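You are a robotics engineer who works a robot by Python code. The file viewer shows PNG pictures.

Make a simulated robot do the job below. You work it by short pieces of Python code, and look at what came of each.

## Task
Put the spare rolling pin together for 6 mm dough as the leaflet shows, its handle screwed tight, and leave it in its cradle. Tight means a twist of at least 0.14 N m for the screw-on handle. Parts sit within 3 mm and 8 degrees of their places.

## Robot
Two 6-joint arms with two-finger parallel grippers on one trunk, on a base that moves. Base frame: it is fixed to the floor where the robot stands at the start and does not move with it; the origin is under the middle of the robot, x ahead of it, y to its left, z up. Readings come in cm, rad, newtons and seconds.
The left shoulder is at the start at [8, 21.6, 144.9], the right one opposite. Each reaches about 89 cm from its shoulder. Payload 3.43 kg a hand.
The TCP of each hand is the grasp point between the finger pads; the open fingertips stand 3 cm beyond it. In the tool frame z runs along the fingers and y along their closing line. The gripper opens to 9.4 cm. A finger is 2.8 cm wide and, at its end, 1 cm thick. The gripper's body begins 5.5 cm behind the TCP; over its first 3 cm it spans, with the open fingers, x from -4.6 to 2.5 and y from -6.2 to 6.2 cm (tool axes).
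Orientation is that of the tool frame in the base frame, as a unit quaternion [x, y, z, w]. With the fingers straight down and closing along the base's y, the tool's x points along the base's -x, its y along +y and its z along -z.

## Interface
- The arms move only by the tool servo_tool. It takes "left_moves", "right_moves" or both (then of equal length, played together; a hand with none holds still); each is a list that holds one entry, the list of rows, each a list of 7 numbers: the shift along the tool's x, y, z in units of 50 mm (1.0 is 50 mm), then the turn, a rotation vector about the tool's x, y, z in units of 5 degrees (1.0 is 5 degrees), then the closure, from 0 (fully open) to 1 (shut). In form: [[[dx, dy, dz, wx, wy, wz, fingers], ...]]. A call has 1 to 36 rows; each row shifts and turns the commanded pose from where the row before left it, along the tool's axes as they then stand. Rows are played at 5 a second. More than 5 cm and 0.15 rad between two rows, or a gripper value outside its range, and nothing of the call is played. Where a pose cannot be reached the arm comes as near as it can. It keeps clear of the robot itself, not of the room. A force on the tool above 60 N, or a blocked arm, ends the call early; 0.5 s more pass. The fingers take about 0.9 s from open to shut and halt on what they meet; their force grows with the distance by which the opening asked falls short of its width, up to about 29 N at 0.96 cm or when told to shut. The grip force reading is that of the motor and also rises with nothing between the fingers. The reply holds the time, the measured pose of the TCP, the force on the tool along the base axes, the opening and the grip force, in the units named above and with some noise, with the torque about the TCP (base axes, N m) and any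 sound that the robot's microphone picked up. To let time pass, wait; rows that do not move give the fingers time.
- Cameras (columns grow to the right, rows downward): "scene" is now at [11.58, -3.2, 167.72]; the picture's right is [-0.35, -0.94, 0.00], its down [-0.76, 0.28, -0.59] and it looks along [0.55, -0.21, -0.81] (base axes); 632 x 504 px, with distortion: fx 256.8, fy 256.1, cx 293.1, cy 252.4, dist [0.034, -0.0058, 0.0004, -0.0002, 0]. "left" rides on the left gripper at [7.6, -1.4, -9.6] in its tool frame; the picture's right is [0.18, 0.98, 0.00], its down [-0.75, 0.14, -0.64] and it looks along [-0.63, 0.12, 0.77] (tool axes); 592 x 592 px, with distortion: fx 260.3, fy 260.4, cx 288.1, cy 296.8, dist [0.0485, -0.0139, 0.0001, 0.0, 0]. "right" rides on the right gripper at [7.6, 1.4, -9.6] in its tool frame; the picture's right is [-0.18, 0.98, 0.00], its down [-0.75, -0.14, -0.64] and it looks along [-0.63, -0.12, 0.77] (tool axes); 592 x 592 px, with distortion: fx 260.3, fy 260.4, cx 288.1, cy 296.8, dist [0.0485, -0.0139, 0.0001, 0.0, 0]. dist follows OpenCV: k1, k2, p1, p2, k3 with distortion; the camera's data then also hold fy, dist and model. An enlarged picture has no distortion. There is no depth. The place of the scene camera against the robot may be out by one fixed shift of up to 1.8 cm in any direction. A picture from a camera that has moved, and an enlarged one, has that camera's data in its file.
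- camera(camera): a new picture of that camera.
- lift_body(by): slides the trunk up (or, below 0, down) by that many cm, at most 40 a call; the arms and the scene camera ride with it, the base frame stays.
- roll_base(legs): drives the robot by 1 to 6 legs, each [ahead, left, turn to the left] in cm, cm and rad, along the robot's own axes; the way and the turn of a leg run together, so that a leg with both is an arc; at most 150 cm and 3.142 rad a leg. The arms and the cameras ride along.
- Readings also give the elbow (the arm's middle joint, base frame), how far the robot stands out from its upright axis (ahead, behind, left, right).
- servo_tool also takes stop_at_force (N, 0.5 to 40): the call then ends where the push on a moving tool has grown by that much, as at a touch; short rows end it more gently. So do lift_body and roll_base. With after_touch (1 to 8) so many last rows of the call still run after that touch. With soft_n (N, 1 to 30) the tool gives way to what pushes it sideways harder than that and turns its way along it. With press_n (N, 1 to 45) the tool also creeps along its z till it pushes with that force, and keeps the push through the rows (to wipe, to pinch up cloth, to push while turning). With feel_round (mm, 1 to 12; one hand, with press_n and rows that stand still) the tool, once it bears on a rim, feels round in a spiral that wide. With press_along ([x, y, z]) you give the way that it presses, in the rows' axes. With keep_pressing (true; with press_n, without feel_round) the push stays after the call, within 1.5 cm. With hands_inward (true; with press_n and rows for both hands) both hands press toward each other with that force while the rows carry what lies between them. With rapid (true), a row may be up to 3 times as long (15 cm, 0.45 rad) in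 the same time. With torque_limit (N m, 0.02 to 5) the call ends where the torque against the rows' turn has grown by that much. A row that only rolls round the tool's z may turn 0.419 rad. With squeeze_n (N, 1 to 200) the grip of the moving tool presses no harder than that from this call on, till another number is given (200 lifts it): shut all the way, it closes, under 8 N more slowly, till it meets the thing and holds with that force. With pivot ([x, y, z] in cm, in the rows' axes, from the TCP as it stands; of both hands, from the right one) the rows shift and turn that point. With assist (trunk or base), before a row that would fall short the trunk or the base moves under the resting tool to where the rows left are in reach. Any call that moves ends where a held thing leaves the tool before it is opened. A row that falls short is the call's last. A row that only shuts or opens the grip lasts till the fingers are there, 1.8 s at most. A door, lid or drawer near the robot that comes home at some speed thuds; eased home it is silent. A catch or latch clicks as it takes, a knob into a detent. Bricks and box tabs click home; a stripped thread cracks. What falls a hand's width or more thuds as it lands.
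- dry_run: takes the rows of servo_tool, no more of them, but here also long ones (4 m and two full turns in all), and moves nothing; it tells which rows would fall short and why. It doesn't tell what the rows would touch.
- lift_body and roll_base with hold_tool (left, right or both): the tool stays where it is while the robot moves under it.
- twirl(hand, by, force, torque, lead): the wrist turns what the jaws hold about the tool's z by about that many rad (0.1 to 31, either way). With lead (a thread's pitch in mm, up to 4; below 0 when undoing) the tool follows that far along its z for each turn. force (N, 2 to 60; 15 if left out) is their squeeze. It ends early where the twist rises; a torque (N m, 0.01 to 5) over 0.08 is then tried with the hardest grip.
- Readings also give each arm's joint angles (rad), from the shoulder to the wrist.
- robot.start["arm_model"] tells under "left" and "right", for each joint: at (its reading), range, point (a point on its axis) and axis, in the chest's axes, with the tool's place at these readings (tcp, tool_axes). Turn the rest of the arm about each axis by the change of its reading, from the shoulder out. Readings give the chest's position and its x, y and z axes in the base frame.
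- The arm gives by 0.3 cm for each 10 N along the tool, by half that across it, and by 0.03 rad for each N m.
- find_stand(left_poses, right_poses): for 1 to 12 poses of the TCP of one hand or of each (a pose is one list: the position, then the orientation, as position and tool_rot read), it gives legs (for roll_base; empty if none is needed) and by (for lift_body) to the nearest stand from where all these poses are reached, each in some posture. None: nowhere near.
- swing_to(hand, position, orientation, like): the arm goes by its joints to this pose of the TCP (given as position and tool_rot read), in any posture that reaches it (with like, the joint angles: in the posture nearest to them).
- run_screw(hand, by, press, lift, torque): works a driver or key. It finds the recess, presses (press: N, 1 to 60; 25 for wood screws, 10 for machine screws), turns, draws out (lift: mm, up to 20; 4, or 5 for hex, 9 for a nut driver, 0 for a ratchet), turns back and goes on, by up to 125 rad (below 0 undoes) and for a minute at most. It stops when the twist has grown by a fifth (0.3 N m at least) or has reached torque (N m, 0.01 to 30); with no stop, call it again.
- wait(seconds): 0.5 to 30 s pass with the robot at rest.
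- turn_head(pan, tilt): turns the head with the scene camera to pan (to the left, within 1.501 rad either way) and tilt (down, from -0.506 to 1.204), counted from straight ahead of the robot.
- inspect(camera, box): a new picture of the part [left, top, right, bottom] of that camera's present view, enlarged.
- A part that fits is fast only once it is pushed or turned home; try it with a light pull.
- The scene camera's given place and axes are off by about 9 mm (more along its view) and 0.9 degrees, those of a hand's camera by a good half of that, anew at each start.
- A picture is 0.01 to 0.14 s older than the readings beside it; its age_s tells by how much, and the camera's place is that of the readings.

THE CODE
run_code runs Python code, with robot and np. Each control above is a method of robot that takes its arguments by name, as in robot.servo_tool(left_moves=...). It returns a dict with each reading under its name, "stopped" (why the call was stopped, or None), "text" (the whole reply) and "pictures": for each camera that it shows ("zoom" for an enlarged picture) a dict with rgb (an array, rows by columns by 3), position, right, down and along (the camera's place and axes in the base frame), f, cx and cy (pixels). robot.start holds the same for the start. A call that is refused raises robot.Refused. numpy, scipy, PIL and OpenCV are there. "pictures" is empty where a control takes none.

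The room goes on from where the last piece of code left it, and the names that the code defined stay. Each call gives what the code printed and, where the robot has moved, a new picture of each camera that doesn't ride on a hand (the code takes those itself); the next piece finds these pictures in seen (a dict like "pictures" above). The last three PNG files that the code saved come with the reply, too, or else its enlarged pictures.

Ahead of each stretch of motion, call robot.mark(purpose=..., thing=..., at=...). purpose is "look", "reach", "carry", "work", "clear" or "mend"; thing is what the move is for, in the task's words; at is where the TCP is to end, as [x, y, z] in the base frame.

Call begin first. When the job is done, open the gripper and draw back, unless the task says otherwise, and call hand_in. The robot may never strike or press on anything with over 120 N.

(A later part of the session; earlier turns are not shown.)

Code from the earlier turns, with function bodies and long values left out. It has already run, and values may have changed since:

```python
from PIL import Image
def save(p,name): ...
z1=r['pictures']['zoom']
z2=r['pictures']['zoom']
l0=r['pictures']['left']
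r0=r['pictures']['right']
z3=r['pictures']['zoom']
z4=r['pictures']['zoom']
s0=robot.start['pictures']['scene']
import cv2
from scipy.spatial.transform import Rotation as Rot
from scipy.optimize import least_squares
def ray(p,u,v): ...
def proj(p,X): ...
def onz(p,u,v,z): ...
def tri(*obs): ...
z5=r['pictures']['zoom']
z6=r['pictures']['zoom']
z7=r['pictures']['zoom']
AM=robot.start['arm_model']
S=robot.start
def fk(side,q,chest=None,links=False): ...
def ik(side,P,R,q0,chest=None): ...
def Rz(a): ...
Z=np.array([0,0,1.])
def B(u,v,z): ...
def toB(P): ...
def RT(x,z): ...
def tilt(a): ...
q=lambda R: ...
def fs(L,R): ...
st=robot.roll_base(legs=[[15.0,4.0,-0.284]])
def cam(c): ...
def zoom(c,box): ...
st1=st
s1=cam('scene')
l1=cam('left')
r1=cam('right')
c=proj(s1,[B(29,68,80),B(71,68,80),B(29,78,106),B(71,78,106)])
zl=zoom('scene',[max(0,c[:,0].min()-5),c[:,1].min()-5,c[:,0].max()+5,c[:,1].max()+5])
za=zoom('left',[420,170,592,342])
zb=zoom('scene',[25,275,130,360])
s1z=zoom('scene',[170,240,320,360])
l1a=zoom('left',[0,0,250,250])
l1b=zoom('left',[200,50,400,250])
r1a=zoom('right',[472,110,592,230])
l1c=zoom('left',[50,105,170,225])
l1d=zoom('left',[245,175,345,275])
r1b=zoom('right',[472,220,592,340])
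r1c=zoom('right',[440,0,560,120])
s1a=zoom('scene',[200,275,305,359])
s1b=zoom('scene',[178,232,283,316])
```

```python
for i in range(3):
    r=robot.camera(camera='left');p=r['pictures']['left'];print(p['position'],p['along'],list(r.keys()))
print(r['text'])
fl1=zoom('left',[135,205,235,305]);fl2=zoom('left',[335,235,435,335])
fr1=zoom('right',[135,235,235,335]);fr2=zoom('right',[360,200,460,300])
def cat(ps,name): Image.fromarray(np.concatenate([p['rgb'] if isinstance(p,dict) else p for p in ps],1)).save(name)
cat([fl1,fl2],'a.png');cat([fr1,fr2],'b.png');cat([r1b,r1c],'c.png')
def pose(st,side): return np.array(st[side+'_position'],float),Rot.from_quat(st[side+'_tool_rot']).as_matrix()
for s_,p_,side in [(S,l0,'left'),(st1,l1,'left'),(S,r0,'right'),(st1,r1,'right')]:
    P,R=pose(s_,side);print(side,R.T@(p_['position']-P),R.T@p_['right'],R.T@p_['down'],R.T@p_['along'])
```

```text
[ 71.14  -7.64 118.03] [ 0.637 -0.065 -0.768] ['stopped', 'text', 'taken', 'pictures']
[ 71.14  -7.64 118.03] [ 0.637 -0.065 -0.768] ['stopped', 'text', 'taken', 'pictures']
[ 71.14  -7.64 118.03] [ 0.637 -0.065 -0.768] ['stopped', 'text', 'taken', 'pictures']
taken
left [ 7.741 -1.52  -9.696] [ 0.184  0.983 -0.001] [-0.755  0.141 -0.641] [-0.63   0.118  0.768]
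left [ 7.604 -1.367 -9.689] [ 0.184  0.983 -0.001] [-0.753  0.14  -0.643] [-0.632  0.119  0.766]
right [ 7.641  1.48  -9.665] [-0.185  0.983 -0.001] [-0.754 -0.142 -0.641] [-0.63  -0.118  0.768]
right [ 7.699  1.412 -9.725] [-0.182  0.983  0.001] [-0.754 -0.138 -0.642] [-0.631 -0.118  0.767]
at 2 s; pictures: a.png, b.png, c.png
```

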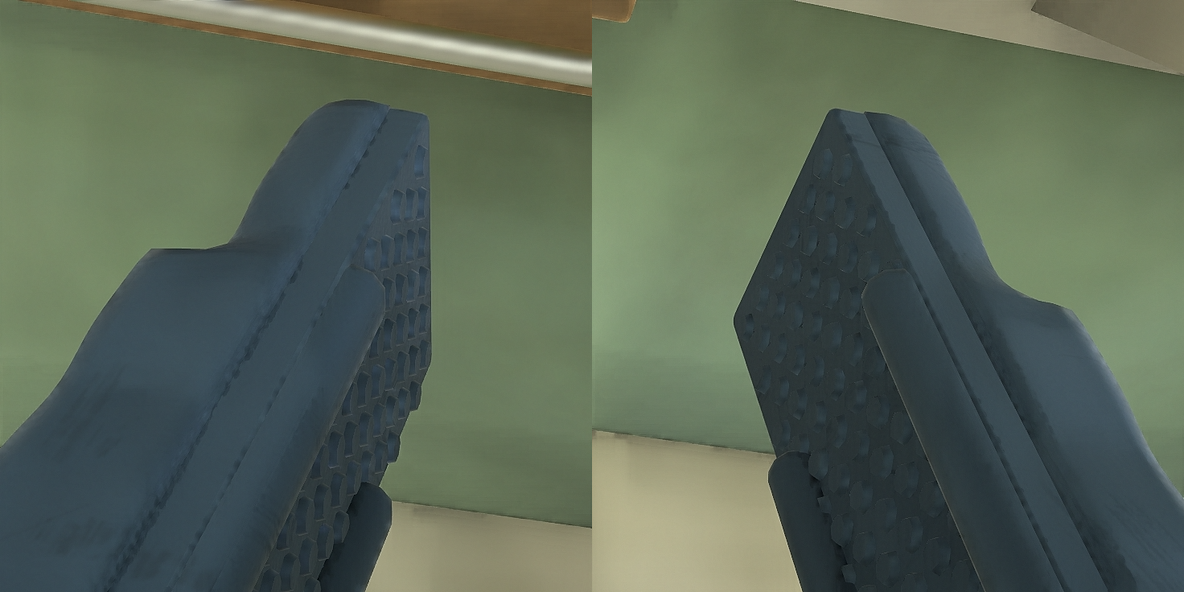

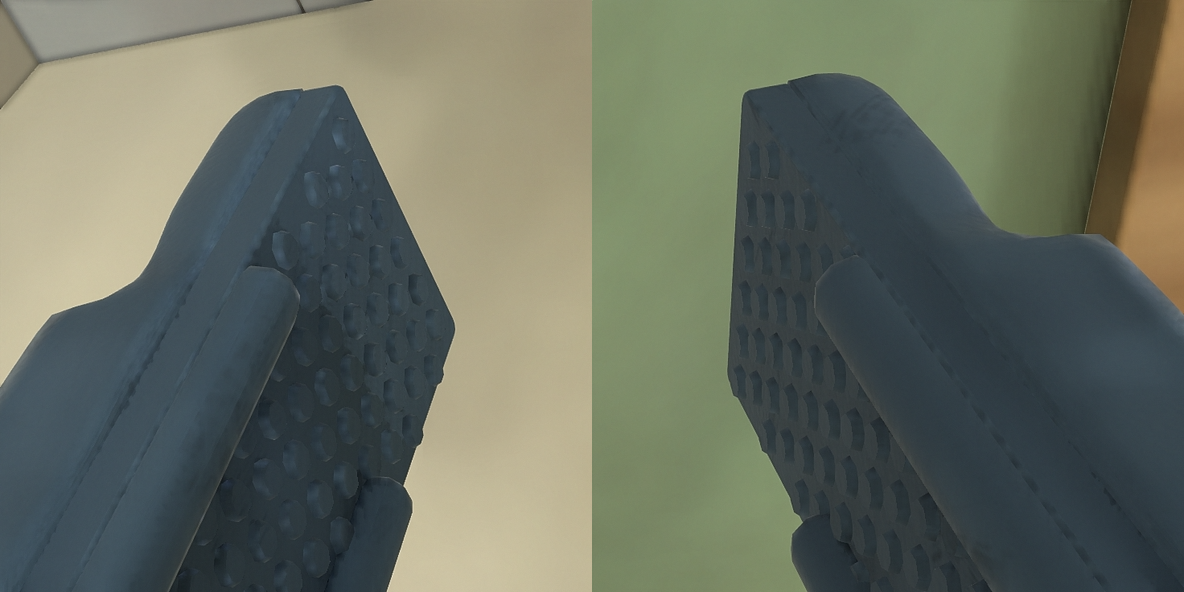

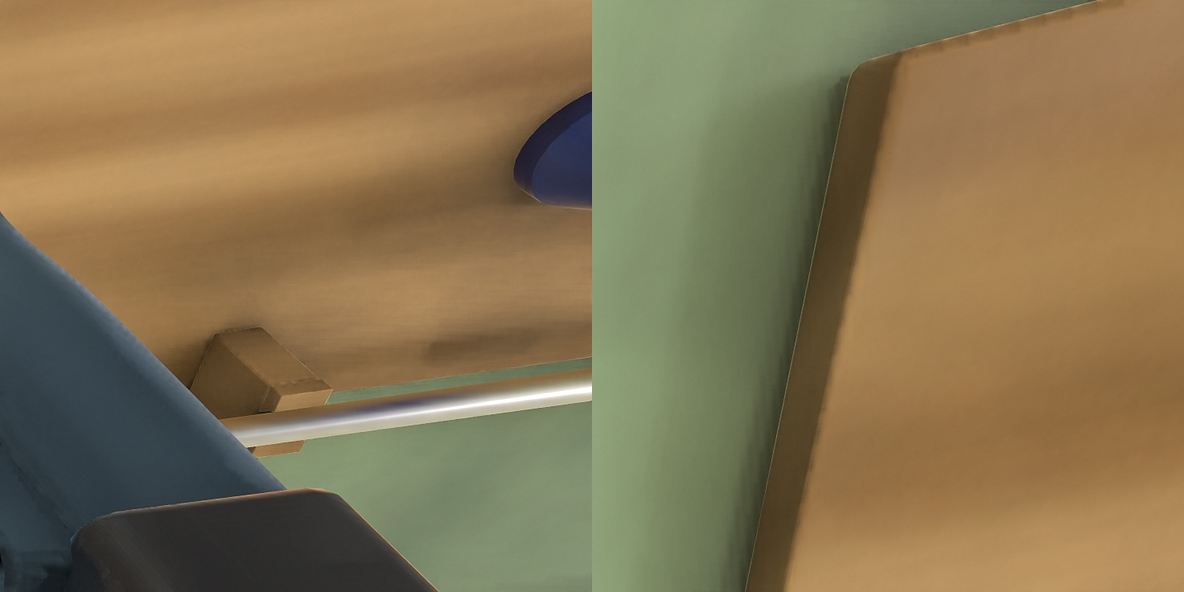

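```python
def camR(p):
    M=np.stack([p['right'],p['down'],p['along']],1);u_,_,vt=np.linalg.svd(M);return u_@vt
MT={'left':[],'right':[]}
def addmount(st,p,side):
    P,R=pose(st,side);MT[side].append((R.T@(p['position']-P),R.T@camR(p)))
for s_,p_,side in [(S,l0,'left'),(st1,l1,'left'),(S,r0,'right'),(st1,r1,'right')]: addmount(s_,p_,side)
def mount(side):
    F=np.diag([1,-1,1.]);G=np.diag([-1,1,1.]);o='right' if side=='left' else 'left'
    ts=[t for t,R in MT[side]]+[F@t for t,R in MT[o]];Rs=[R for t,R in MT[side]]+[F@R@G for t,R in MT[o]]
    return np.mean(ts,0),Rot.from_matrix(np.array(Rs)).mean().as_matrix()
MN={s:mount(s) for s in MT}
def tcp_of(p,side):
    t,Rm=MN[side];R=camR(p)@Rm.T;return p['position']-R@t,R
for p in (s0,z1,z2,z3,z7,s1,s1z,s1a,s1b): p['cam']='scene'
for p in (l0,z4,z6,l1,l1a,l1b,l1c,l1d,fl1,fl2): p['cam']='left'
for p in (r0,z5,r1,r1a,r1b,r1c,fr1,fr2): p['cam']='right'
def cam(c):
    p=robot.camera(camera=c)['pictures'][c];p['cam']=c;return p
def zoom(c,box):
    p=robot.inspect(camera=c,box=[int(round(b)) for b in box])['pictures']['zoom'];p['cam']=c;return p
CAL={c:np.zeros(6) for c in ('scene','left','right')}
def cor(p,cal=None):
    e=(cal or CAL)[p['cam']];R=camR(p);R2=R@Rot.from_rotvec(e[3:]).as_matrix()
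    o=dict(p);o['position']=p['position']+R@e[:3];o['right'],o['down'],o['along']=R2.T;return o
OBS=[]
def add(p,**kw):
    for k,v in kw.items(): OBS.append((p,k,np.array(v,float)))
add(z1,gL=(106,252),gM=(276,180),yM=(355,221),yL=(107,180),rR=(475,237),NL=(49,396),NR=(570,359),FR=(523,95),FL=(76,120))
add(s1z,gL=(115,297),gM=(273,172),yM=(364,195),yL=(95,217),rR=(485,181),NL=(92,473),NR=(610,284),FR=(490,22),FL=(41,157))
add(z4,gL=(418,437),gM=(184,428),yM=(64,308),NL=(549,276))
add(l1a,yM=(335,171),gM=(498,338),FR=(62,435))
add(l1b,gL=(446,154),yL=(395,377),gM=(37,279),FL=(417,549))
add(r1a,rR=(353,339));add(r1c,NR=(308,53));add(r0,NR=(363,145),FR=(313.5,351))
FOBS=[(fl1,1,-1,(430,112)),(fl1,-1,-1,(431,365)),(fl2,1,1,(238,107)),(fl2,-1,1,(141,320)),(fr1,1,-1,(343,84)),(fr1,-1,-1,(456,328)),(fr2,1,1,(152,90)),(fr2,-1,1,(135,378))]
names=['gL','gM','yM','yL','rR','NL','NR','FR','FL']
M={'scene':np.zeros(6),'left':np.zeros(6),'right':np.zeros(6),'zb':np.array([81.5]),'t':np.array([.5]),'fing':np.array([1.3,.05,3.])}
for n in names:
    o=[o for o in OBS if o[1]==n][0];M[n]=onz(o[0],*o[2],81.5)[:2]
def PT(m,n):
    if len(m[n])==3: return m[n]
    return np.r_[m[n],m['zb'][0]+(m['t'][0] if n[0].islower() else 0)]
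def res_prior(m):
    return np.r_[m['scene'][:3]/1.0,m['scene'][3:]/.01,m['left'][:3]/.35,m['left'][3:]/.006,m['right'][:3]/.35,m['right'][3:]/.006,(m['t']-.5)/.05,(m['fing']-[1.3,.05,3])/[.2,.1,.07]]
def res_fing(m):
    r=[]
    for p,sx,sy,uv in FOBS:
        P,R=tcp_of(p,p['cam']);w,d,zt=m['fing'];r+=list((proj(cor(p,m),P+R@[sx*w,sy*(4.69+d),zt])-uv)/3)
    return np.array(r)
def res_pts(m): return np.concatenate([(proj(cor(p,m),PT(m,n))-uv)/(1.0 if p['f']<1250 else 2) for p,n,uv in OBS])
def solve(M,keys,fn,loss='linear'):
    sz=np.cumsum([0]+[len(M[k]) for k in keys])
    def un(x):
        m=dict(M);m.update({k:x[sz[i]:sz[i+1]] for i,k in enumerate(keys)});return m
    s=least_squares(lambda x:fn(un(x)),np.concatenate([M[k] for k in keys]).astype(float),x_scale='jac',loss=loss)
    sd=np.sqrt(np.diag(np.linalg.pinv(s.jac.T@s.jac)))
    return un(s.x),{k:sd[sz[i]:sz[i+1]] for i,k in enumerate(keys)},s
M,SD,s=solve(M,list(M),lambda m:np.r_[res_prior(m),res_fing(m),res_pts(m)])
for k in M: print(k,M[k],SD[k], toB(PT(M,k)) if k in names else '')
print(res_fing(M));print(res_pts(M))
for c in CAL: CAL[c]=M[c]
```

```text
scene [ 1.749 -0.582 -0.531 -0.011  0.003 -0.005] [0.413 0.393 0.177 0.004 0.004 0.002] 
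left [-0.171 -0.005 -0.561 -0.001  0.004 -0.005] [0.046 0.078 0.187 0.004 0.003 0.002] 
right [-0.174 -0.052  1.211  0.002  0.005  0.007] [0.052 0.065 0.169 0.004 0.003 0.002] 
zb [81.105] [0.213] 
t [0.621] [0.042] 
fing [1.35  0.003 2.982] [0.02  0.058 0.068] 
gL [73.81  -0.941] [0.151 0.075] [19.813 71.108 81.726]
gM [ 76.387 -17.641] [0.14  0.061] [ 4.507 78.268 81.726]
yM [ 69.342 -22.977] [0.128 0.067] [-2.591 73.004 81.726]
yL [81.775 -2.747] [0.166 0.082] [20.315 79.259 81.726]
rR [ 64.031 -32.433] [0.121 0.088] [-13.158  70.56   81.726]
NL [61.894  6.623] [0.149 0.084] [23.728 57.547 81.105]
NR [ 49.931 -35.528] [0.095 0.075] [-20.086  57.895  81.105]
FR [ 78.771 -43.634] [0.135 0.106] [-19.772  87.852  81.105]
FL [90.751 -1.393] [0.2   0.094] [24.134 87.494 81.105]
[-0.242 -0.078 -0.314 -1.174  0.833  0.539 -0.068  0.937 -0.16   0.301  0.813  0.112 -1.01  -0.375  0.095 -0.29 ]
[ 0.586  0.969  1.425  0.033  1.148  0.881  0.562  0.594 -0.606  0.568 -0.559 -0.11   1.512  1.367 -1.804 -0.796 -0.476 -0.621 -0.852 -0.029 -0.128 -0.93
  0.342  0.217 -0.679 -0.125 -0.335  0.365 -0.024 -0.391  0.375 -1.674 -1.077 -0.659  0.522  0.194  1.67  -0.125  1.274  0.593  1.045  0.316 -0.131 -0.391
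 -0.344  0.226 -0.318 -0.231 -1.32  -0.407 -1.064  0.177 -0.091  0.075  0.132 -0.351  0.05  -0.104 -0.403  0.09   0.884  0.102 -0.503  0.357  0.214  0.158]
at 2 s; pictures: none, as the robot has not moved
```

```python
from scipy.ndimage import map_coordinates,gaussian_filter
def rays(p,uv):
    uv=np.atleast_2d(np.array(uv,float));f=p['f'];fy=p.get('fy',f)
    if p.get('dist') is not None:
        K=np.array([[f,0,p['cx']],[0,fy,p['cy']],[0,0,1.]]);xy=cv2.undistortPoints(uv[:,None],K,np.array(p['dist'],float))[:,0]
    else: xy=(uv-[p['cx'],p['cy']])/[f,fy]
    d=xy[:,:1]*p['right']+xy[:,1:]*p['down']+p['along']
    return p['position'],d/np.linalg.norm(d,axis=1)[:,None]
def unit(a): a=np.array(a,float);return a/np.linalg.norm(a)
def basis(n,toward):
    a=unit(toward-n*(toward@n));return a,np.cross(n,a)
def circ(p,C,n,r,a0=-180,a1=180,N=72):
    # angle 0 is the side toward the camera
    a,b=basis(n,p['position']-C);t=np.radians(np.linspace(a0,a1,N))
    return proj(p,C+r*(np.cos(t)[:,None]*a+np.sin(t)[:,None]*b))
def sil(p,A,Bp,r,sg,N=40):
    n=unit(Bp-A);w=p['position']-A;w=w-n*(w@n);D=np.linalg.norm(w);a=w/D;b=np.cross(n,a)
    off=r*(r/D*a+sg*np.sqrt(1-(r/D)**2)*b)
    return proj(p,A+np.linspace(0,1,N)[:,None]*(Bp-A)+off)
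def edges(p,cv,w=6,sig=.8,minq=1.5):
    im=gaussian_filter(p['rgb'].astype(float),(sig,sig,0));H,W=im.shape[:2]
    t=np.gradient(cv,axis=0);t/=np.linalg.norm(t,axis=1)[:,None];nn=t[:,::-1]*[1,-1]
    s=np.arange(-w,w+.01,.25);out=[]
    for c,n_,t_ in zip(cv,nn,t):
        if not(w+2<c[0]<W-w-2 and w+2<c[1]<H-w-2): continue
        pr=0
        for k in (-1,0,1):
            q_=c+s[:,None]*n_+k*t_
            pr=pr+np.stack([map_coordinates(im[...,j],[q_[:,1],q_[:,0]],order=1) for j in range(3)],1)/3
        g=np.linalg.norm(np.gradient(gaussian_filter(pr,(2,0)),axis=0),axis=1)*4;i=g.argmax()
        if 0<i<len(s)-1 and g[i]>minq: out.append(c+s[i]*n_)
    return np.array(out).reshape(-1,2)
def r_circ(p,uv,C,n,r):
    if len(uv)==0: return np.zeros(0)
    def rad(uv):
        o,d=rays(p,uv);X=o+d*(((C-o)@n)/(d@n))[:,None];return np.linalg.norm(X-C,axis=1)
    a=rad(uv);gx=(rad(uv+[.2,0])-a)*5;gy=(rad(uv+[0,.2])-a)*5
    return (a-r)/np.hypot(gx,gy)
def r_sil(p,uv,A,n,r):
    if len(uv)==0: return np.zeros(0)
    def ds(uv):
        o,d=rays(p,uv);c=np.cross(d,n);return np.abs(c@(A-o))/np.linalg.norm(c,axis=1)
    a=ds(uv);gx=(ds(uv+[.2,0])-a)*5;gy=(ds(uv+[0,.2])-a)*5
    return (a-r)/np.hypot(gx,gy)
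def draw(p,curves=(),pts=(),gam=1.0):
    im=(255*(p['rgb']/255.)**gam).astype(np.uint8).copy()
    for c in curves: cv2.polylines(im,[np.round(np.clip(np.atleast_2d(c),-5000,5000)*16).astype(np.int32)],False,(0,255,255),1,cv2.LINE_AA,4)
    for P_ in pts:
        for u_ in np.atleast_2d(P_): cv2.circle(im,(int(round(u_[0])),int(round(u_[1]))),1,(255,255,0),-1)
    return im
# barrel: centre xyz, yaw(deg), pitch(deg); dims: R, half length, hub length, hub r, bore r
M['bar']=np.r_[B(2.3,62,87.3),-15.7,0];M['dim']=np.array([2.3,12.2,.6,1.,.4])
def baxis(b): return Rz(b[3])@[0,np.cos(np.radians(b[4])),np.sin(np.radians(b[4]))]
SIL0=[(z5,[(280,198),(590,229),(210,407),(590,439)]),(z4,[(0,29),(355,221),(0,162),(328,319)]),(z3,[(72,213),(528,185),(75,307),(535,275)]),(s1z,[(190,324),(478,230),(203,390),(495,286)])]
def f0(m):
    b=m['bar'];n=baxis(b);R,h,hl,hr,br=m['dim'];r=[r_sil(cor(p),np.array(uv,float),b[:3],n,R) for p,uv in SIL0]
    r+=[proj(cor(z5),b[:3]-n*(h+hl))-[197,302],proj(cor(z4),b[:3]+n*(h+hl))-[356,278],r_circ(cor(z5),np.array([(149,345.),(312,260),(170,260)]),b[:3]-n*h,n,R),[hr-1,br-.4]]
    return np.concatenate(r)
M,SD,s=solve(M,['bar','dim'],f0);print(M['bar'],toB(M['bar'][:3]),M['dim'],s.fun)
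def barcurves(p,b,sg):
    p=cor(p);n=baxis(b);R,h,hl,hr,br=M['dim'];c=b[:3]
    return [sil(p,c-n*h,c+n*h,R,1),sil(p,c-n*h,c+n*h,R,-1),circ(p,c+sg*n*h,n,R),circ(p,c+sg*n*(h+hl),n,hr),circ(p,c+sg*n*(h+hl),n,br)]
cat([draw(z5,barcurves(z5,M['bar'],-1),gam=.6),draw(z4,barcurves(z4,M['bar'],1),gam=.6)],'a.png')
cat([draw(z3,barcurves(z3,M['bar'],-1)+barcurves(z3,M['bar'],1),gam=.6),draw(s1a,barcurves(s1a,M['bar'],1)+barcurves(s1a,M['bar'],-1),gam=.6)],'b.png')
cat([l1c,l1d],'c.png')
```

```text
[ 59.482 -15.46   86.951 -16.176  -0.74 ] [ 1.856 61.43  86.951] [ 2.47  11.958  0.637  1.     0.4  ] [-0.025 -1.274  0.597  3.43   0.023  0.294 -0.705 -0.767 -0.607 -2.502 -0.201 -1.179  0.038 -5.103  1.366  1.861  0.002 -0.027 -0.634  1.245 -0.129  0.428
  0.698  0.     0.   ]
at 2 s; pictures: a.png, b.png, c.png
```

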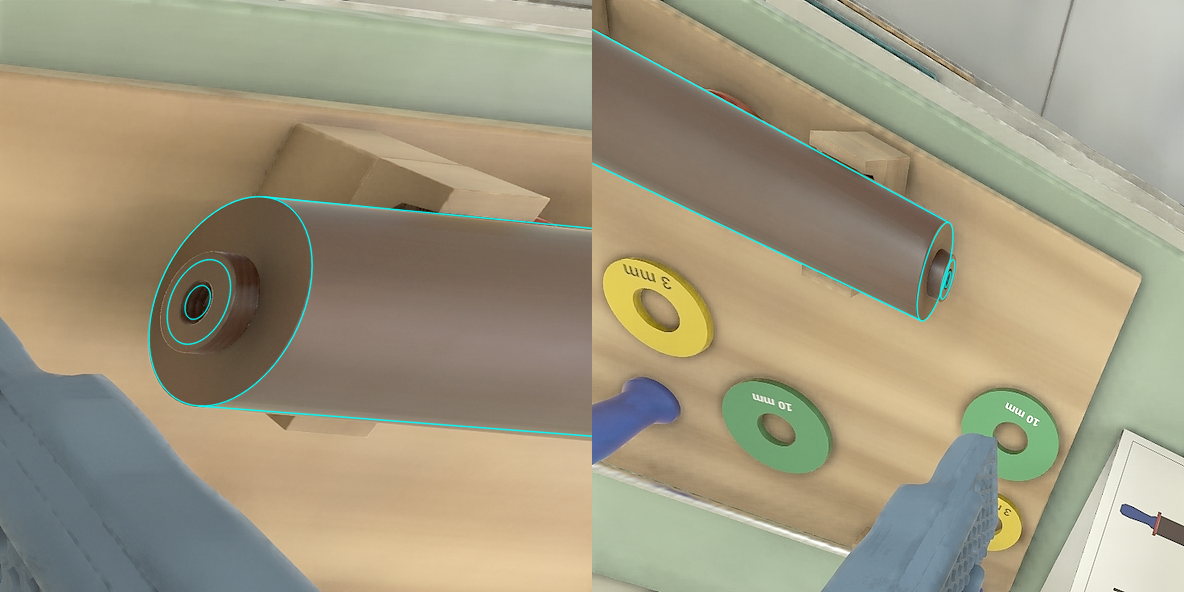

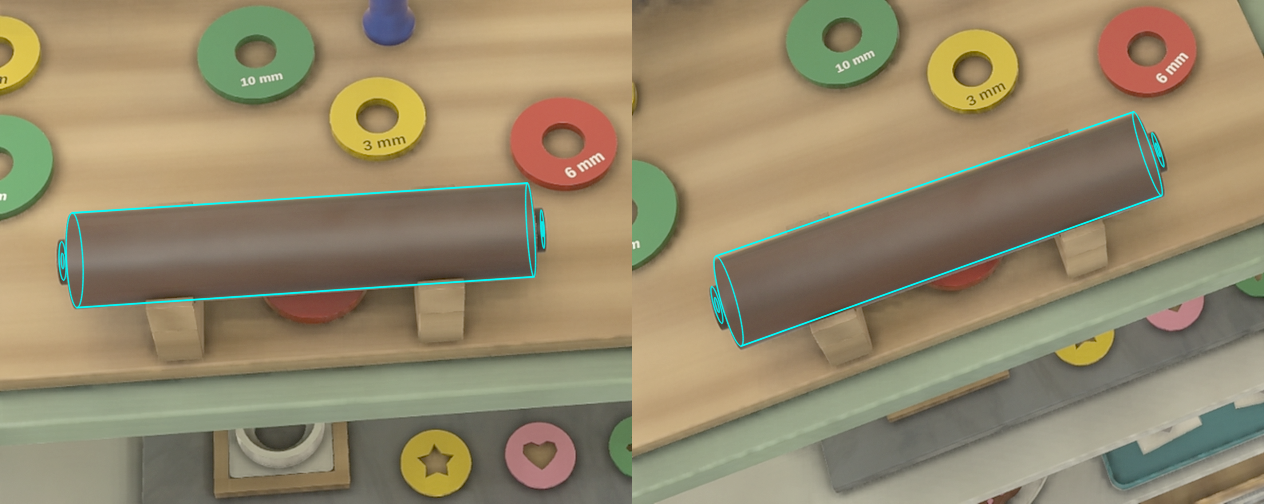

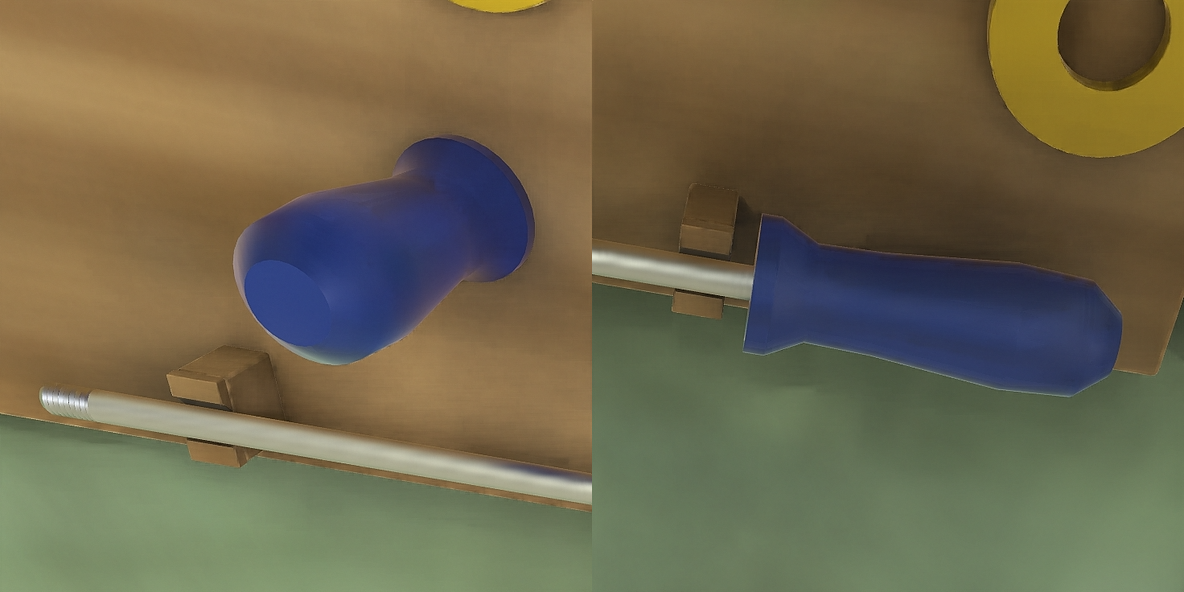

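```python
M['dim']=np.array([2.5,11.96,.64,1.2,.47]);M['rad']=np.array([2.8,3.1,3.5,1.23])
RI={'y':0,'r':1,'g':2}
M['rA']=B(1.2,62.5,0)[:2]
def geo(m,key):
    k=key[0]
    if k=='ro': return PT(m,key[1]),Z,m['rad'][RI[key[1][0]]]
    if k=='ri': return PT(m,key[1]),Z,m['rad'][3]
    if k=='rob': return PT(m,key[1])-Z*m['t'][0],Z,m['rad'][RI[key[1][0]]]
    if k=='rib': return PT(m,key[1])-Z*m['t'][0],Z,m['rad'][3]
    b=m[key[1]];n=baxis(b);R,h,hl,hr,br=m['dim'];c=b[:3];sg=key[2]
    if k=='sil': return c,n,R
    if k=='face': return c+sg*n*h,n,R
    if k=='hub': return c+sg*n*(h+hl),n,hr
    if k=='hubb': return c+sg*n*h,n,hr
    if k=='bore': return c+sg*n*(h+hl),n,br
def curve(p,key,a0,a1,N=30):
    pc=cor(p,M);C,n,r=geo(M,key)
    if key[0]=='sil': return sil(pc,C+n*a0,C+n*a1,r,key[2],N)
    return circ(pc,C,n,r,a0,a1,N)
SPEC=[]
for p,ns in [(z4,['gM','yM']),(l1a,['yM','gM','rR']),(l1b,['gL','yL']),(r1a,['rR']),(z3,['gM','yM','rR']),(z7,['gL','yL']),(s1a,['yM','rR']),(s1b,['yL','gM'])]:
    for n in ns: SPEC+=[(p,('ro',n),90,270),(p,('ri',n),-75,75)]
SPEC+=[(r1a,('rob','rR'),-80,80),(r1a,('rib','rR'),120,240),(r1a,('ro','rR'),-60,60),(r1a,('ri','rR'),110,250)]
for p in (z4,z5,z3,s1a):
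    for sg in (1,-1): SPEC+=[(p,('sil','bar',sg),-11.5,-9),(p,('sil','bar',sg),-4,4),(p,('sil','bar',sg),9,11.5)]
SPEC+=[(z5,('face','bar',-1),90,270),(z5,('face','bar',-1),-70,70),(z5,('hub','bar',-1),90,270),(z5,('hubb','bar',-1),-70,70),(z5,('bore','bar',-1),-180,180),(z4,('face','bar',1),95,135),(z4,('face','bar',1),225,265),(z4,('face','bar',1),-60,60),(z4,('hub','bar',1),130,230)]
def extract(SPEC,w=5): return [(p,key,edges(p,curve(p,key,a0,a1,12 if key[0]=='sil' else 24),w)) for p,key,a0,a1 in SPEC]
def res_edge(m,E,split=False):
    r=[];cache={}
    for p,key,uv in E:
        if id(p) not in cache: cache[id(p)]=cor(p,m)
        C,n,rr=geo(m,key);r.append((r_sil if key[0]=='sil' else r_circ)(cache[id(p)],uv,C,n,rr))
    return r if split else np.concatenate(r)
def res_prior(m):
    return np.r_[m['scene'][:3]/1.2,m['scene'][3:]/.01,m['left'][:3]/[.3,.3,.7],m['left'][3:]/.006,m['right'][:3]/[.3,.3,.7],m['right'][3:]/.006,(m['t']-.6)/.1,(m['fing']-[1.3,.05,3])/[.2,.1,.07],m['bar'][4]/.03]
import time
for it in range(2):
    t0=time.time();E=extract(SPEC,6 if it==0 else 3)
    M,SD,s=solve(M,[k for k in M if k!='rA'],lambda m:np.r_[res_prior(m),res_fing(m),res_pts(m)*.7,res_edge(m,E)],loss='soft_l1');print(time.time()-t0)
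for k in M: print(k,M[k],SD[k], toB(PT(M,k)) if k in names else '')
for (p,key,uv),r in zip(E,res_edge(M,E,True)):
    if len(r): print(p['cam'][0],key,len(r),'%.1f %.1f'%(np.median(r),r.std()),end=' | ')
for c in CAL: CAL[c]=M[c]
```

```text
7.093029975891113
3.0427839756011963
scene [ 0.998 -1.067 -0.426 -0.015  0.011 -0.003] [0.174 0.132 0.107 0.001 0.002 0.001] 
left [-0.117 -0.038 -0.261 -0.001  0.    -0.005] [0.025 0.055 0.164 0.001 0.001 0.001] 
right [-0.245 -0.177  1.574 -0.002  0.012  0.008] [0.033 0.055 0.159 0.002 0.002 0.001] 
zb [81.097] [0.169] 
t [0.65] [0.007] 
fing [ 1.319 -0.101  2.989] [0.019 0.051 0.07 ] 
gL [73.989 -1.056] [0.098 0.034] [19.753 71.312 81.747]
gM [ 76.528 -17.699] [0.091 0.03 ] [ 4.491 78.42  81.747]
yM [ 69.523 -22.992] [0.082 0.027] [-2.556 73.181 81.747]
yL [81.878 -2.896] [0.103 0.036] [20.201 79.4   81.747]
rR [ 64.098 -32.545] [0.071 0.03 ] [-13.247  70.655  81.747]
NL [62.08   6.563] [0.114 0.072] [23.723 57.743 81.097]
NR [ 50.102 -35.675] [0.075 0.067] [-20.179  58.101  81.097]
FR [ 78.833 -43.594] [0.105 0.115] [-19.716  87.9    81.097]
FL [90.788 -1.579] [0.135 0.075] [23.966 87.582 81.097]
bar [ 59.546 -15.441  87.013 -15.879  -0.005] [0.083 0.02  0.171 0.041 0.029] 
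dim [ 2.466 12.002  0.654  1.176  0.503] [0.006 0.029 0.008 0.007 0.007] 
rad [2.786 3.091 3.484 1.267] [0.006 0.005 0.007 0.003] 
Traceback (most recent call last):
  File "code14", line 41, in <module>
    for k in M: print(k,M[k],SD[k], toB(PT(M,k)) if k in names else '')
                             ~~^^^
KeyError: 'rA'
at 2 s; pictures: none, as the robot has not moved
```

```python
for c in CAL: CAL[c]=M[c]
for (p,key,uv),r in zip(E,res_edge(M,E,True)):
    if len(r): print(p['cam'][0],*key,len(r),'%.1f %.1f'%(np.median(r),r.std()),end=' | ')
print();print(res_fing(M));print(res_pts(M))
th=-15.85;V=Rz(th)@[1,0,0];U=Rz(th)@[0,1,0]
zb=M['zb'][0]
print('bar',toB(M['bar'][:3]),'rR',toB(PT(M,'rR')),[toB(PT(M,n)) for n in ('NL','NR','FR','FL')])
def fA(m): return np.r_[r_circ(cor(z3),np.array([(266,296.),(285,315),(313,322),(345,313),(365,293)]),PT(m,'rA')-Z*.62,Z,3.09),r_circ(cor(s1a),np.array([(293,287.),(320,291),(350,280),(366,257)]),PT(m,'rA')-Z*.62,Z,3.09)]
M,SD,s=solve(M,['rA'],fA);print('rA',toB(PT(M,'rA')),s.fun)
print('post feet',[toB(onz(cor(z3),*uv,zb)) for uv in [(156,360),(200,359),(420,342),(464,341)]])
print('post top',toB(tri((cor(z3),464,280),(cor(z5),452,189))[0]),toB(tri((cor(z3),416,282),(cor(z5),550,198))[0]),toB(tri((cor(z3),146,301),(cor(z4),276,171))[0]))
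for n,o in [('tip',[(z7,583,152),(l1c,41,399),(s1z,436,39)]),('thread',[(z7,566,153),(l1c,89,406)]),('flange',[(z7,172,176),(l1d,161,282)]),('hend',[(z7,32,182),(l1d,527,340)]),('handle top',[(z7,433,166),(l1c,287,303),(s1z,344,80)])]:
    X,e=tri(*[(cor(p),u,v) for p,u,v in o]);print(n,toB(X),e)
M['hb']=B(-3,81,0)[:2];M['hr']=np.array([1.6])
M,SD,s=solve(M,['hb','hr'],lambda m:np.r_[r_circ(cor(l1c),np.array([(447,134.),(490,150),(520,185),(535,228),(527,256)]),np.r_[m['hb'],zb],Z,m['hr'][0]),r_circ(cor(r1b),np.array([(513,172.),(522,145),(550,115),(589,92)]),np.r_[m['hb'],zb],Z,m['hr'][0])]);print('handle base',toB(np.r_[M['hb'],zb]),M['hr'],s.fun)
print('leaf',[toB(tri((cor(z2),*a),(cor(l1),*b))[0]) for a,b in [((591,380),(427,73)),((537,73),(453,348)),((614,230),(359,232))]])
```

```text
l ro gM 24 -0.1 0.1 | l ri gM 24 -0.2 0.1 | l ro yM 24 0.2 0.2 | l ri yM 24 -0.2 0.2 | l ro yM 24 -0.0 0.2 | l ri yM 24 0.0 0.1 | l ro gM 24 -0.0 0.2 | l ri gM 24 -0.1 0.2 | l ro rR 6 0.2 0.3 | l ri rR 18 0.3 0.2 | l ro gL 24 0.1 0.2 | l ri gL 24 -0.0 0.2 | l ro yL 24 -0.3 0.3 | l ri yL 24 -0.0 0.1 | r ro rR 24 -0.2 0.4 | r ri rR 24 0.3 0.5 | s ro gM 24 -0.2 0.2 | s ri gM 24 0.0 0.1 | s ro yM 24 0.0 0.1 | s ri yM 24 -0.2 0.1 | s ro rR 24 0.2 0.1 | s ri rR 24 -0.5 0.3 | s ro gL 18 -0.0 0.2 | s ri gL 24 -0.1 0.2 | s ro yL 24 -0.4 0.3 | s ri yL 24 0.1 0.1 | s ro yM 24 -0.1 0.2 | s ri yM 24 0.0 0.1 | s ro rR 24 -0.3 0.3 | s ri rR 24 -0.2 0.1 | s ro yL 24 0.2 0.2 | s ri yL 24 -0.5 0.1 | s ro gM 24 0.0 0.2 | s ri gM 24 -0.2 0.1 | r rob rR 24 0.1 0.3 | r rib rR 24 0.1 0.3 | r ro rR 24 -0.0 0.5 | r ri rR 24 0.3 0.4 | l sil bar 1 9 0.0 0.2 | l sil bar 1 12 0.0 0.1 | l sil bar -1 10 0.6 0.1 | l sil bar -1 12 -0.7 0.9 | r sil bar 1 12 0.5 1.1 | r sil bar 1 4 2.3 0.0 | r sil bar -1 12 0.4 0.2 |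 r sil bar -1 1 -1.3 0.0 | s sil bar 1 12 -0.6 0.2 | s sil bar 1 12 -0.3 0.1 | s sil bar 1 12 -0.2 0.1 | s sil bar -1 12 -1.1 0.1 | s sil bar -1 12 1.5 0.7 | s sil bar -1 12 -0.1 0.3 | s sil bar 1 12 -0.6 0.0 | s sil bar 1 12 -0.0 0.1 | s sil bar 1 12 -0.0 0.1 | s sil bar -1 12 -0.7 0.2 | s sil bar -1 12 1.5 1.1 | s sil bar -1 12 -0.3 0.3 | r face bar -1 24 -0.7 0.4 | r face bar -1 24 0.6 0.7 | r hub bar -1 24 0.7 0.2 | r hubb bar -1 23 -0.5 0.6 | r bore bar -1 24 0.1 0.5 | l face bar 1 24 0.0 0.1 | l face bar 1 24 -0.0 0.1 | l face bar 1 24 -0.2 0.5 | l hub bar 1 24 0.1 1.4 | 
[ 0.537 -0.325  0.562 -1.839  0.657  0.089  0.004  0.308 -2.457  0.414 -1.268  0.415 -1.04  -0.048 -0.535 -0.074]
[ 0.156  0.133  0.416 -0.819 -0.062 -0.146  0.104 -0.015 -0.274  0.065 -0.752 -0.081  2.223 -0.136 -3.923 -1.147 -1.056 -0.949 -0.797  0.16  -0.784 -0.898
 -0.559  0.04  -0.635  0.276  0.405  0.191  0.656  0.72   1.12  -3.089 -2.672 -0.375  0.475  0.879  0.301  1.257  0.121  1.697  0.203  2.01  -0.46   0.38
 -0.607  1.332 -0.732  0.528 -1.167 -0.627 -0.383  0.924 -0.251  0.476 -0.371  0.572 -0.327 -0.006 -1.086  0.548  1.538 -0.154 -2.273  0.615 -0.792  0.275]
bar [ 1.41  61.499 87.013] rR [-13.801  70.549  81.747] [array([23.269, 57.927, 81.097]), array([-20.635,  57.941,  81.097]), array([-20.406,  87.743,  81.097]), array([23.277, 87.768, 81.097])]
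rA [ 1.077 63.155 81.747] [-2.968 -1.744 -0.781 -0.134  1.03   3.306  1.876  0.939 -2.698]
post feet [array([ 9.75 , 58.485, 81.097]), array([ 7.39 , 58.359, 81.097]), array([-4.513, 58.453, 81.097]), array([-6.901, 58.326, 81.097])]
post top [-6.848 58.53  87.132] [-4.375 58.569 87.101] [ 9.64  58.868 86.736]
tip [-14.454  85.975  83.623] [0.046 0.108 0.151]
thread [-13.334  86.024  83.66 ] [0.02 0.02]
flange [12.375 86.019 83.564] [0.042 0.042]
hend [21.133 85.57  84.304] [0.017 0.017]
handle top [-4.356 80.421 89.591] [0.051 0.052 0.074]
handle base [-4.276 80.37  81.097] [1.627] [-0.302  0.673 -0.438  1.272 -0.987 -0.024  0.557  0.471 -1.189]
leaf [array([26.707, 67.759, 80.009]), array([ 26.265,  83.078, 105.864]), array([26.118, 86.737, 79.883])]
at 2 s; pictures: none, as the robot has not moved
```

```python
from scipy.interpolate import PchipInterpolator,CubicHermiteSpline
robot.mark(purpose='reach',thing='rolling pin barrel',at=(np.array(st['right_position'])-[0,0,6]).tolist())
st=robot.lift_body(by=-6);print(st['text'])
CMD={};GR={'left':0.,'right':0.}
def exact(side):
    p=cam(side);return tcp_of(p,side)
def sync(side): CMD[side]=exact(side)
def gap2c(g): return float(np.clip(1-g/9.4,0,1))
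def path(side,wps):
    # wps: (row, P or None, R or None, closure or None)
    P0,R0=CMD[side];T=[0];Y=[np.r_[toB(P0),0,0,0,GR[side]]]
    for t,P,R,g in wps:
        y=Y[-1].copy()
        if P is not None: y[:3]=toB(P)
        if R is not None: y[3:6]=Rot.from_matrix(R0.T@R).as_rotvec()
        if g is not None: y[6]=g
        T.append(t);Y.append(y)
    T=np.array(T,float);Y=np.array(Y);d=PchipInterpolator(T,Y).derivative()(T)
    d[0]=.3*(Y[1]-Y[0])/(T[1]-T[0]);d[-1]=.15*(Y[-1]-Y[-2])/(T[-1]-T[-2])
    y=CubicHermiteSpline(T,Y,d)(np.arange(1,int(T[-1])+1))
    return [(B(*a[:3]),R0@Rot.from_rotvec(a[3:6]).as_matrix(),float(np.clip(a[6],0,1))) for a in y]
def rows(side,pl):
    P,R=CMD[side];out=[]
    for p,r,g in pl:
        out.append([*map(float,R.T@(p-P)/5),*map(float,np.degrees(Rot.from_matrix(R.T@r).as_rotvec())/5),g]);P,R=p,r
    return out
def fk(side,q,chest=None,links=False):
    m=AM[side];R=np.eye(3);t=np.zeros(3);pts=[]
    for i in range(7):
        a=np.array(m['axis'][i]);p=np.array(m['point'][i]);pts.append(R@p+t)
        if np.linalg.norm(a)<.5: continue
        Ri=Rot.from_rotvec(a/np.linalg.norm(a)*(q[i]-m['at'][i])).as_matrix();t=t+R@(p-Ri@p);R=R@Ri
    c=np.array(st['chest position'] if chest is None else chest);C=Rot.from_matrix(np.array(st['chest axes']).T).as_matrix()
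    P=C@(R@np.array(m['tcp'])+t)+c;Rt=C@R@np.array(m['tool_axes']).T
    return (P,Rt,[C@p+c for p in pts]) if links else (P,Rt)
def check(**kw):
    for side,pl in kw.items():
        q_=np.array(st[side+'_joint angles']);Q=[];Es=[]
        for p,r,g in pl: q_,e=ik(side,p,r,q_);Q.append(q_);Es.append(e)
        Q=np.array(Q);rw=np.array(rows(side,pl))
        print(side,'qmin',Q.min(0),'qmax',Q.max(0),'err %.2f'%max(Es),'step %.2f cm %.3f rad'%(np.linalg.norm(rw[:,:3],axis=1).max()*5,np.radians(np.linalg.norm(rw[:,3:6],axis=1).max()*5)))
    print(robot.dry_run(**{s+'_moves':[rows(s,pl)] for s,pl in kw.items()})['text'])
def report(sides=('left','right')):
    print('t',st['t'],'stopped',st['stopped'],'chest',toB(st['chest position']),[l for l in st['text'].split('\n') if not l.startswith(('left_','right_','t:','trunk','robot x','stands','chest','head'))])
    for s in sides:
        p=cam(s);addmount(st,p,s);P,R=tcp_of(p,s)
        print(s,toB(P),'off',toB(P-CMD[s][0]),'rot off',np.degrees(toB(Rot.from_matrix(R@CMD[s][1].T).as_rotvec())),'F',toB(st[s+'_ft_force']),'T',toB(st[s+'_wrist_torque']),'gap',st[s+'_finger_gap'],st[s+'_grip_force'])
def go(left=None,right=None,**kw):
    global st
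    pls={s:pl for s,pl in (('left',left),('right',right)) if pl}
    st=robot.servo_tool(**{s+'_moves':[rows(s,pl)] for s,pl in pls.items()},**kw)
    for s,pl in pls.items(): CMD[s]=pl[-1][:2];GR[s]=pl[-1][2]
    report()
for s_ in ('left','right'): addmount(st,cam(s_),s_)
MN={s:mount(s) for s in MT};print(MN)
sync('left');sync('right')
l2=cam('left');r2=cam('right');s2=cam('scene')
def zat(c,X,size=100):
    p=cam(c);u_=proj(cor(p),X);H,W=p['rgb'].shape[:2];w=size;h=size*H/W
    x0=np.clip(u_[0]-w/2,0,W-w);y0=np.clip(u_[1]-h/2,0,H-h);return zoom(c,[x0,y0,x0+w,y0+h])
l2a=zat('left',PT(M,'gM'),110);l2b=zat('left',PT(M,'yL'));l2c=zat('left',PT(M,'gL'),120);l2d=zat('left',B(16,86,83.6),110);l2e=zat('left',B(-11,86,83.6));l2f=zat('left',B(-4.3,80.4,86),120);l2g=zat('left',B(2,86,83.6),160)
r2a=zat('right',PT(M,'rR'),120);s2a=zat('scene',M['bar'][:3]+4*V,120)
cat([l2,r2],'a.png')
def down(x,a=0): a=np.radians(a);return RT(x,V*np.sin(a)-Z*np.cos(a))
Rb=down(U,15);Cb=M['bar'][:3].copy();Pb=Cb-Rb[:,2]*.5
plR=path('right',[(12,Pb-Rb[:,2]*7-3*U,Rb@Rot.from_euler('z',-8,degrees=True).as_matrix(),gap2c(8)),(16,Pb-Rb[:,2]*4.5,Rb,gap2c(7.6))])
check(right=plR)
```

```text
t: 3.3
left_position: [78.66, -8.46, 102.53]
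left_tool_rot: [0.143, 0.99, 0.0, 0.0]
left_ft_force: [-0.8, -0.1, -0.5]
left_wrist_torque: [-0.01, 0.01, -0.05]
left_finger_gap: 9.38
left_grip_force: 0.0
left_joint angles: [-0.236, 0.703, 0.0, 1.281, 0.0, -1.984, 0.236]
left_elbow: [52.2, 6.66, 113.78]
right_position: [52.11, -53.8, 93.97]
right_tool_rot: [0.143, 0.99, 0.0, 0.001]
right_ft_force: [-0.4, 0.2, 0.5]
right_wrist_torque: [0.01, 0.01, -0.01]
right_finger_gap: 9.36
right_grip_force: 0.0
right_joint angles: [0.459, 0.375, 0.0, 1.564, 0.0, -1.939, -0.459]
right_elbow: [29.28, -32.61, 106.62]
trunk travel left (down, up): [-72.1, 11.9]
robot x, y, heading: [15.61, 1.84, -0.282]
stands out: [68.0, 39.8, 33.8, 48.9]
chest position: [15.73, 1.72, 138.89]
chest axes: [[0.9587, -0.2844, -0.0006], [0.2844, 0.9587, 0.0001], [0.0005, -0.0003, 1.0]]
head pan, tilt: [-0.358, 0.944]
{'left': (array([ 7.664, -1.457, -9.648]), array([[ 0.183, -0.754, -0.631],
       [ 0.983,  0.14 ,  0.118],
       [-0.   , -0.642,  0.767]])), 'right': (array([ 7.664,  1.457, -9.648]), array([[-0.183, -0.754, -0.631],
       [ 0.983, -0.14 , -0.118],
       [ 0.   , -0.642,  0.767]]))}
right qmin [-0.496  0.014  0.     1.601 -0.122 -1.957 -0.386] qmax [ 0.443  0.349  0.     2.04   0.07  -1.727  2.022] err 0.00 step 4.01 cm 0.158 rad
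every row is in reach
at 3 s; pictures: scene, a.png
```

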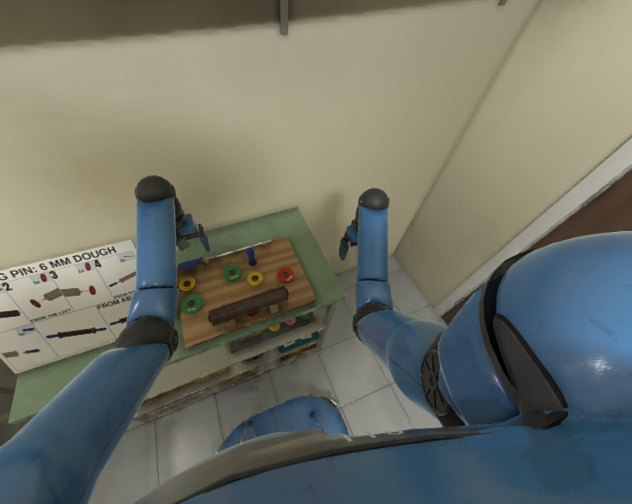

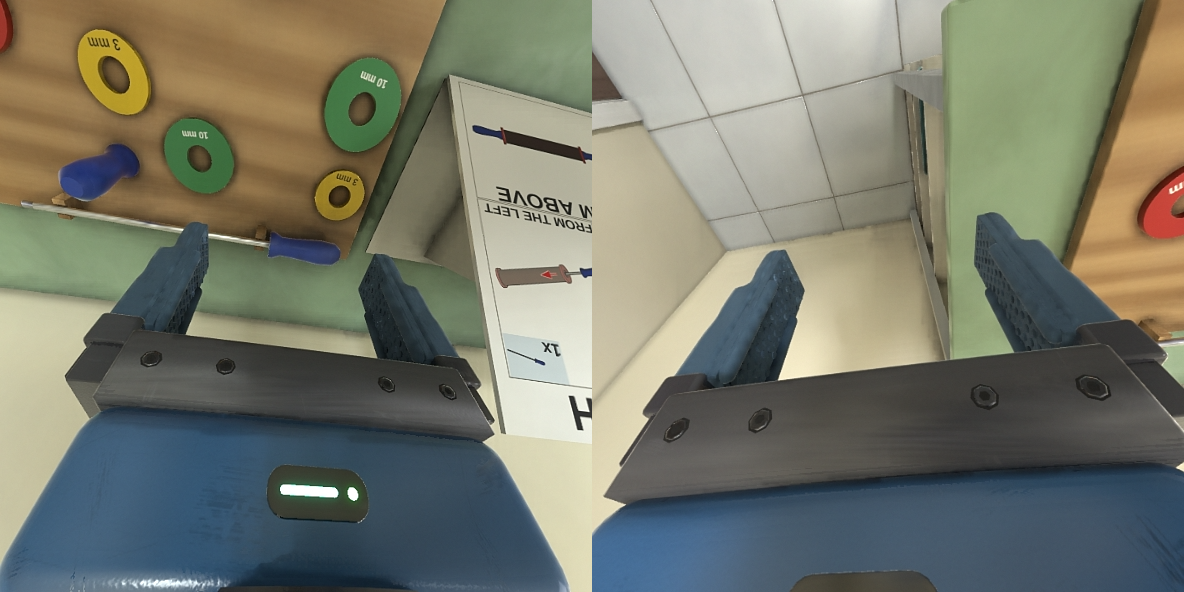

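```python
plR=path('right',[(13,Pb-Rb[:,2]*8-2.5*U,Rb@Rot.from_euler('z',-8,degrees=True).as_matrix(),gap2c(8)),(17,Pb-Rb[:,2]*4.5,Rb,gap2c(7.6))])
check(right=plR)
robot.mark(purpose='reach',thing='rolling pin barrel',at=Pb.tolist())
go(right=plR)
r3=cam('right');r3a=zat('right',PT(M,'rR'));r3b=zat('right',PT(M,'yM'),120);r3c=zat('right',Cb-11*U,120);r3d=zat('right',Cb+5*U,200)
s3a=zat('scene',CMD['right'][0]+6*Z,130)
cat([draw(r3,barcurves(r3,M['bar'],-1)+[curve(r3,('ro',n),-180,180) for n in ('rR','yM','rA')]),r3d],'a.png');save(s3a,'b.png')
```

```text
right qmin [-0.496  0.02   0.     1.598 -0.122 -1.964 -0.394] qmax [ 0.445  0.351  0.     2.061  0.069 -1.727  2.022] err 0.00 step 3.80 cm 0.146 rad
every row is in reach
t 7.1 stopped None chest [  5.969  14.616 138.89 ] ["right joints allow a turn about the tool's z of: [0.873, -4.887]"]
left [ 13.345  78.007 102.386] off [ 0.008 -0.043 -0.029] rot off [-0.005 -0.002 -0.003] F [ 0.371  0.207 -0.6  ] T [-0.01   0.003 -0.01 ] gap 9.38 0.1
right [ 1.524 60.056 92.038] off [ 0.114 -0.149  0.196] rot off [ 0.077 -0.122  0.013] F [-0.068 -0.604 -0.5  ] T [ 0.004 -0.022 -0.02 ] gap 7.7 0.0
at 7 s; pictures: scene, a.png, b.png
```

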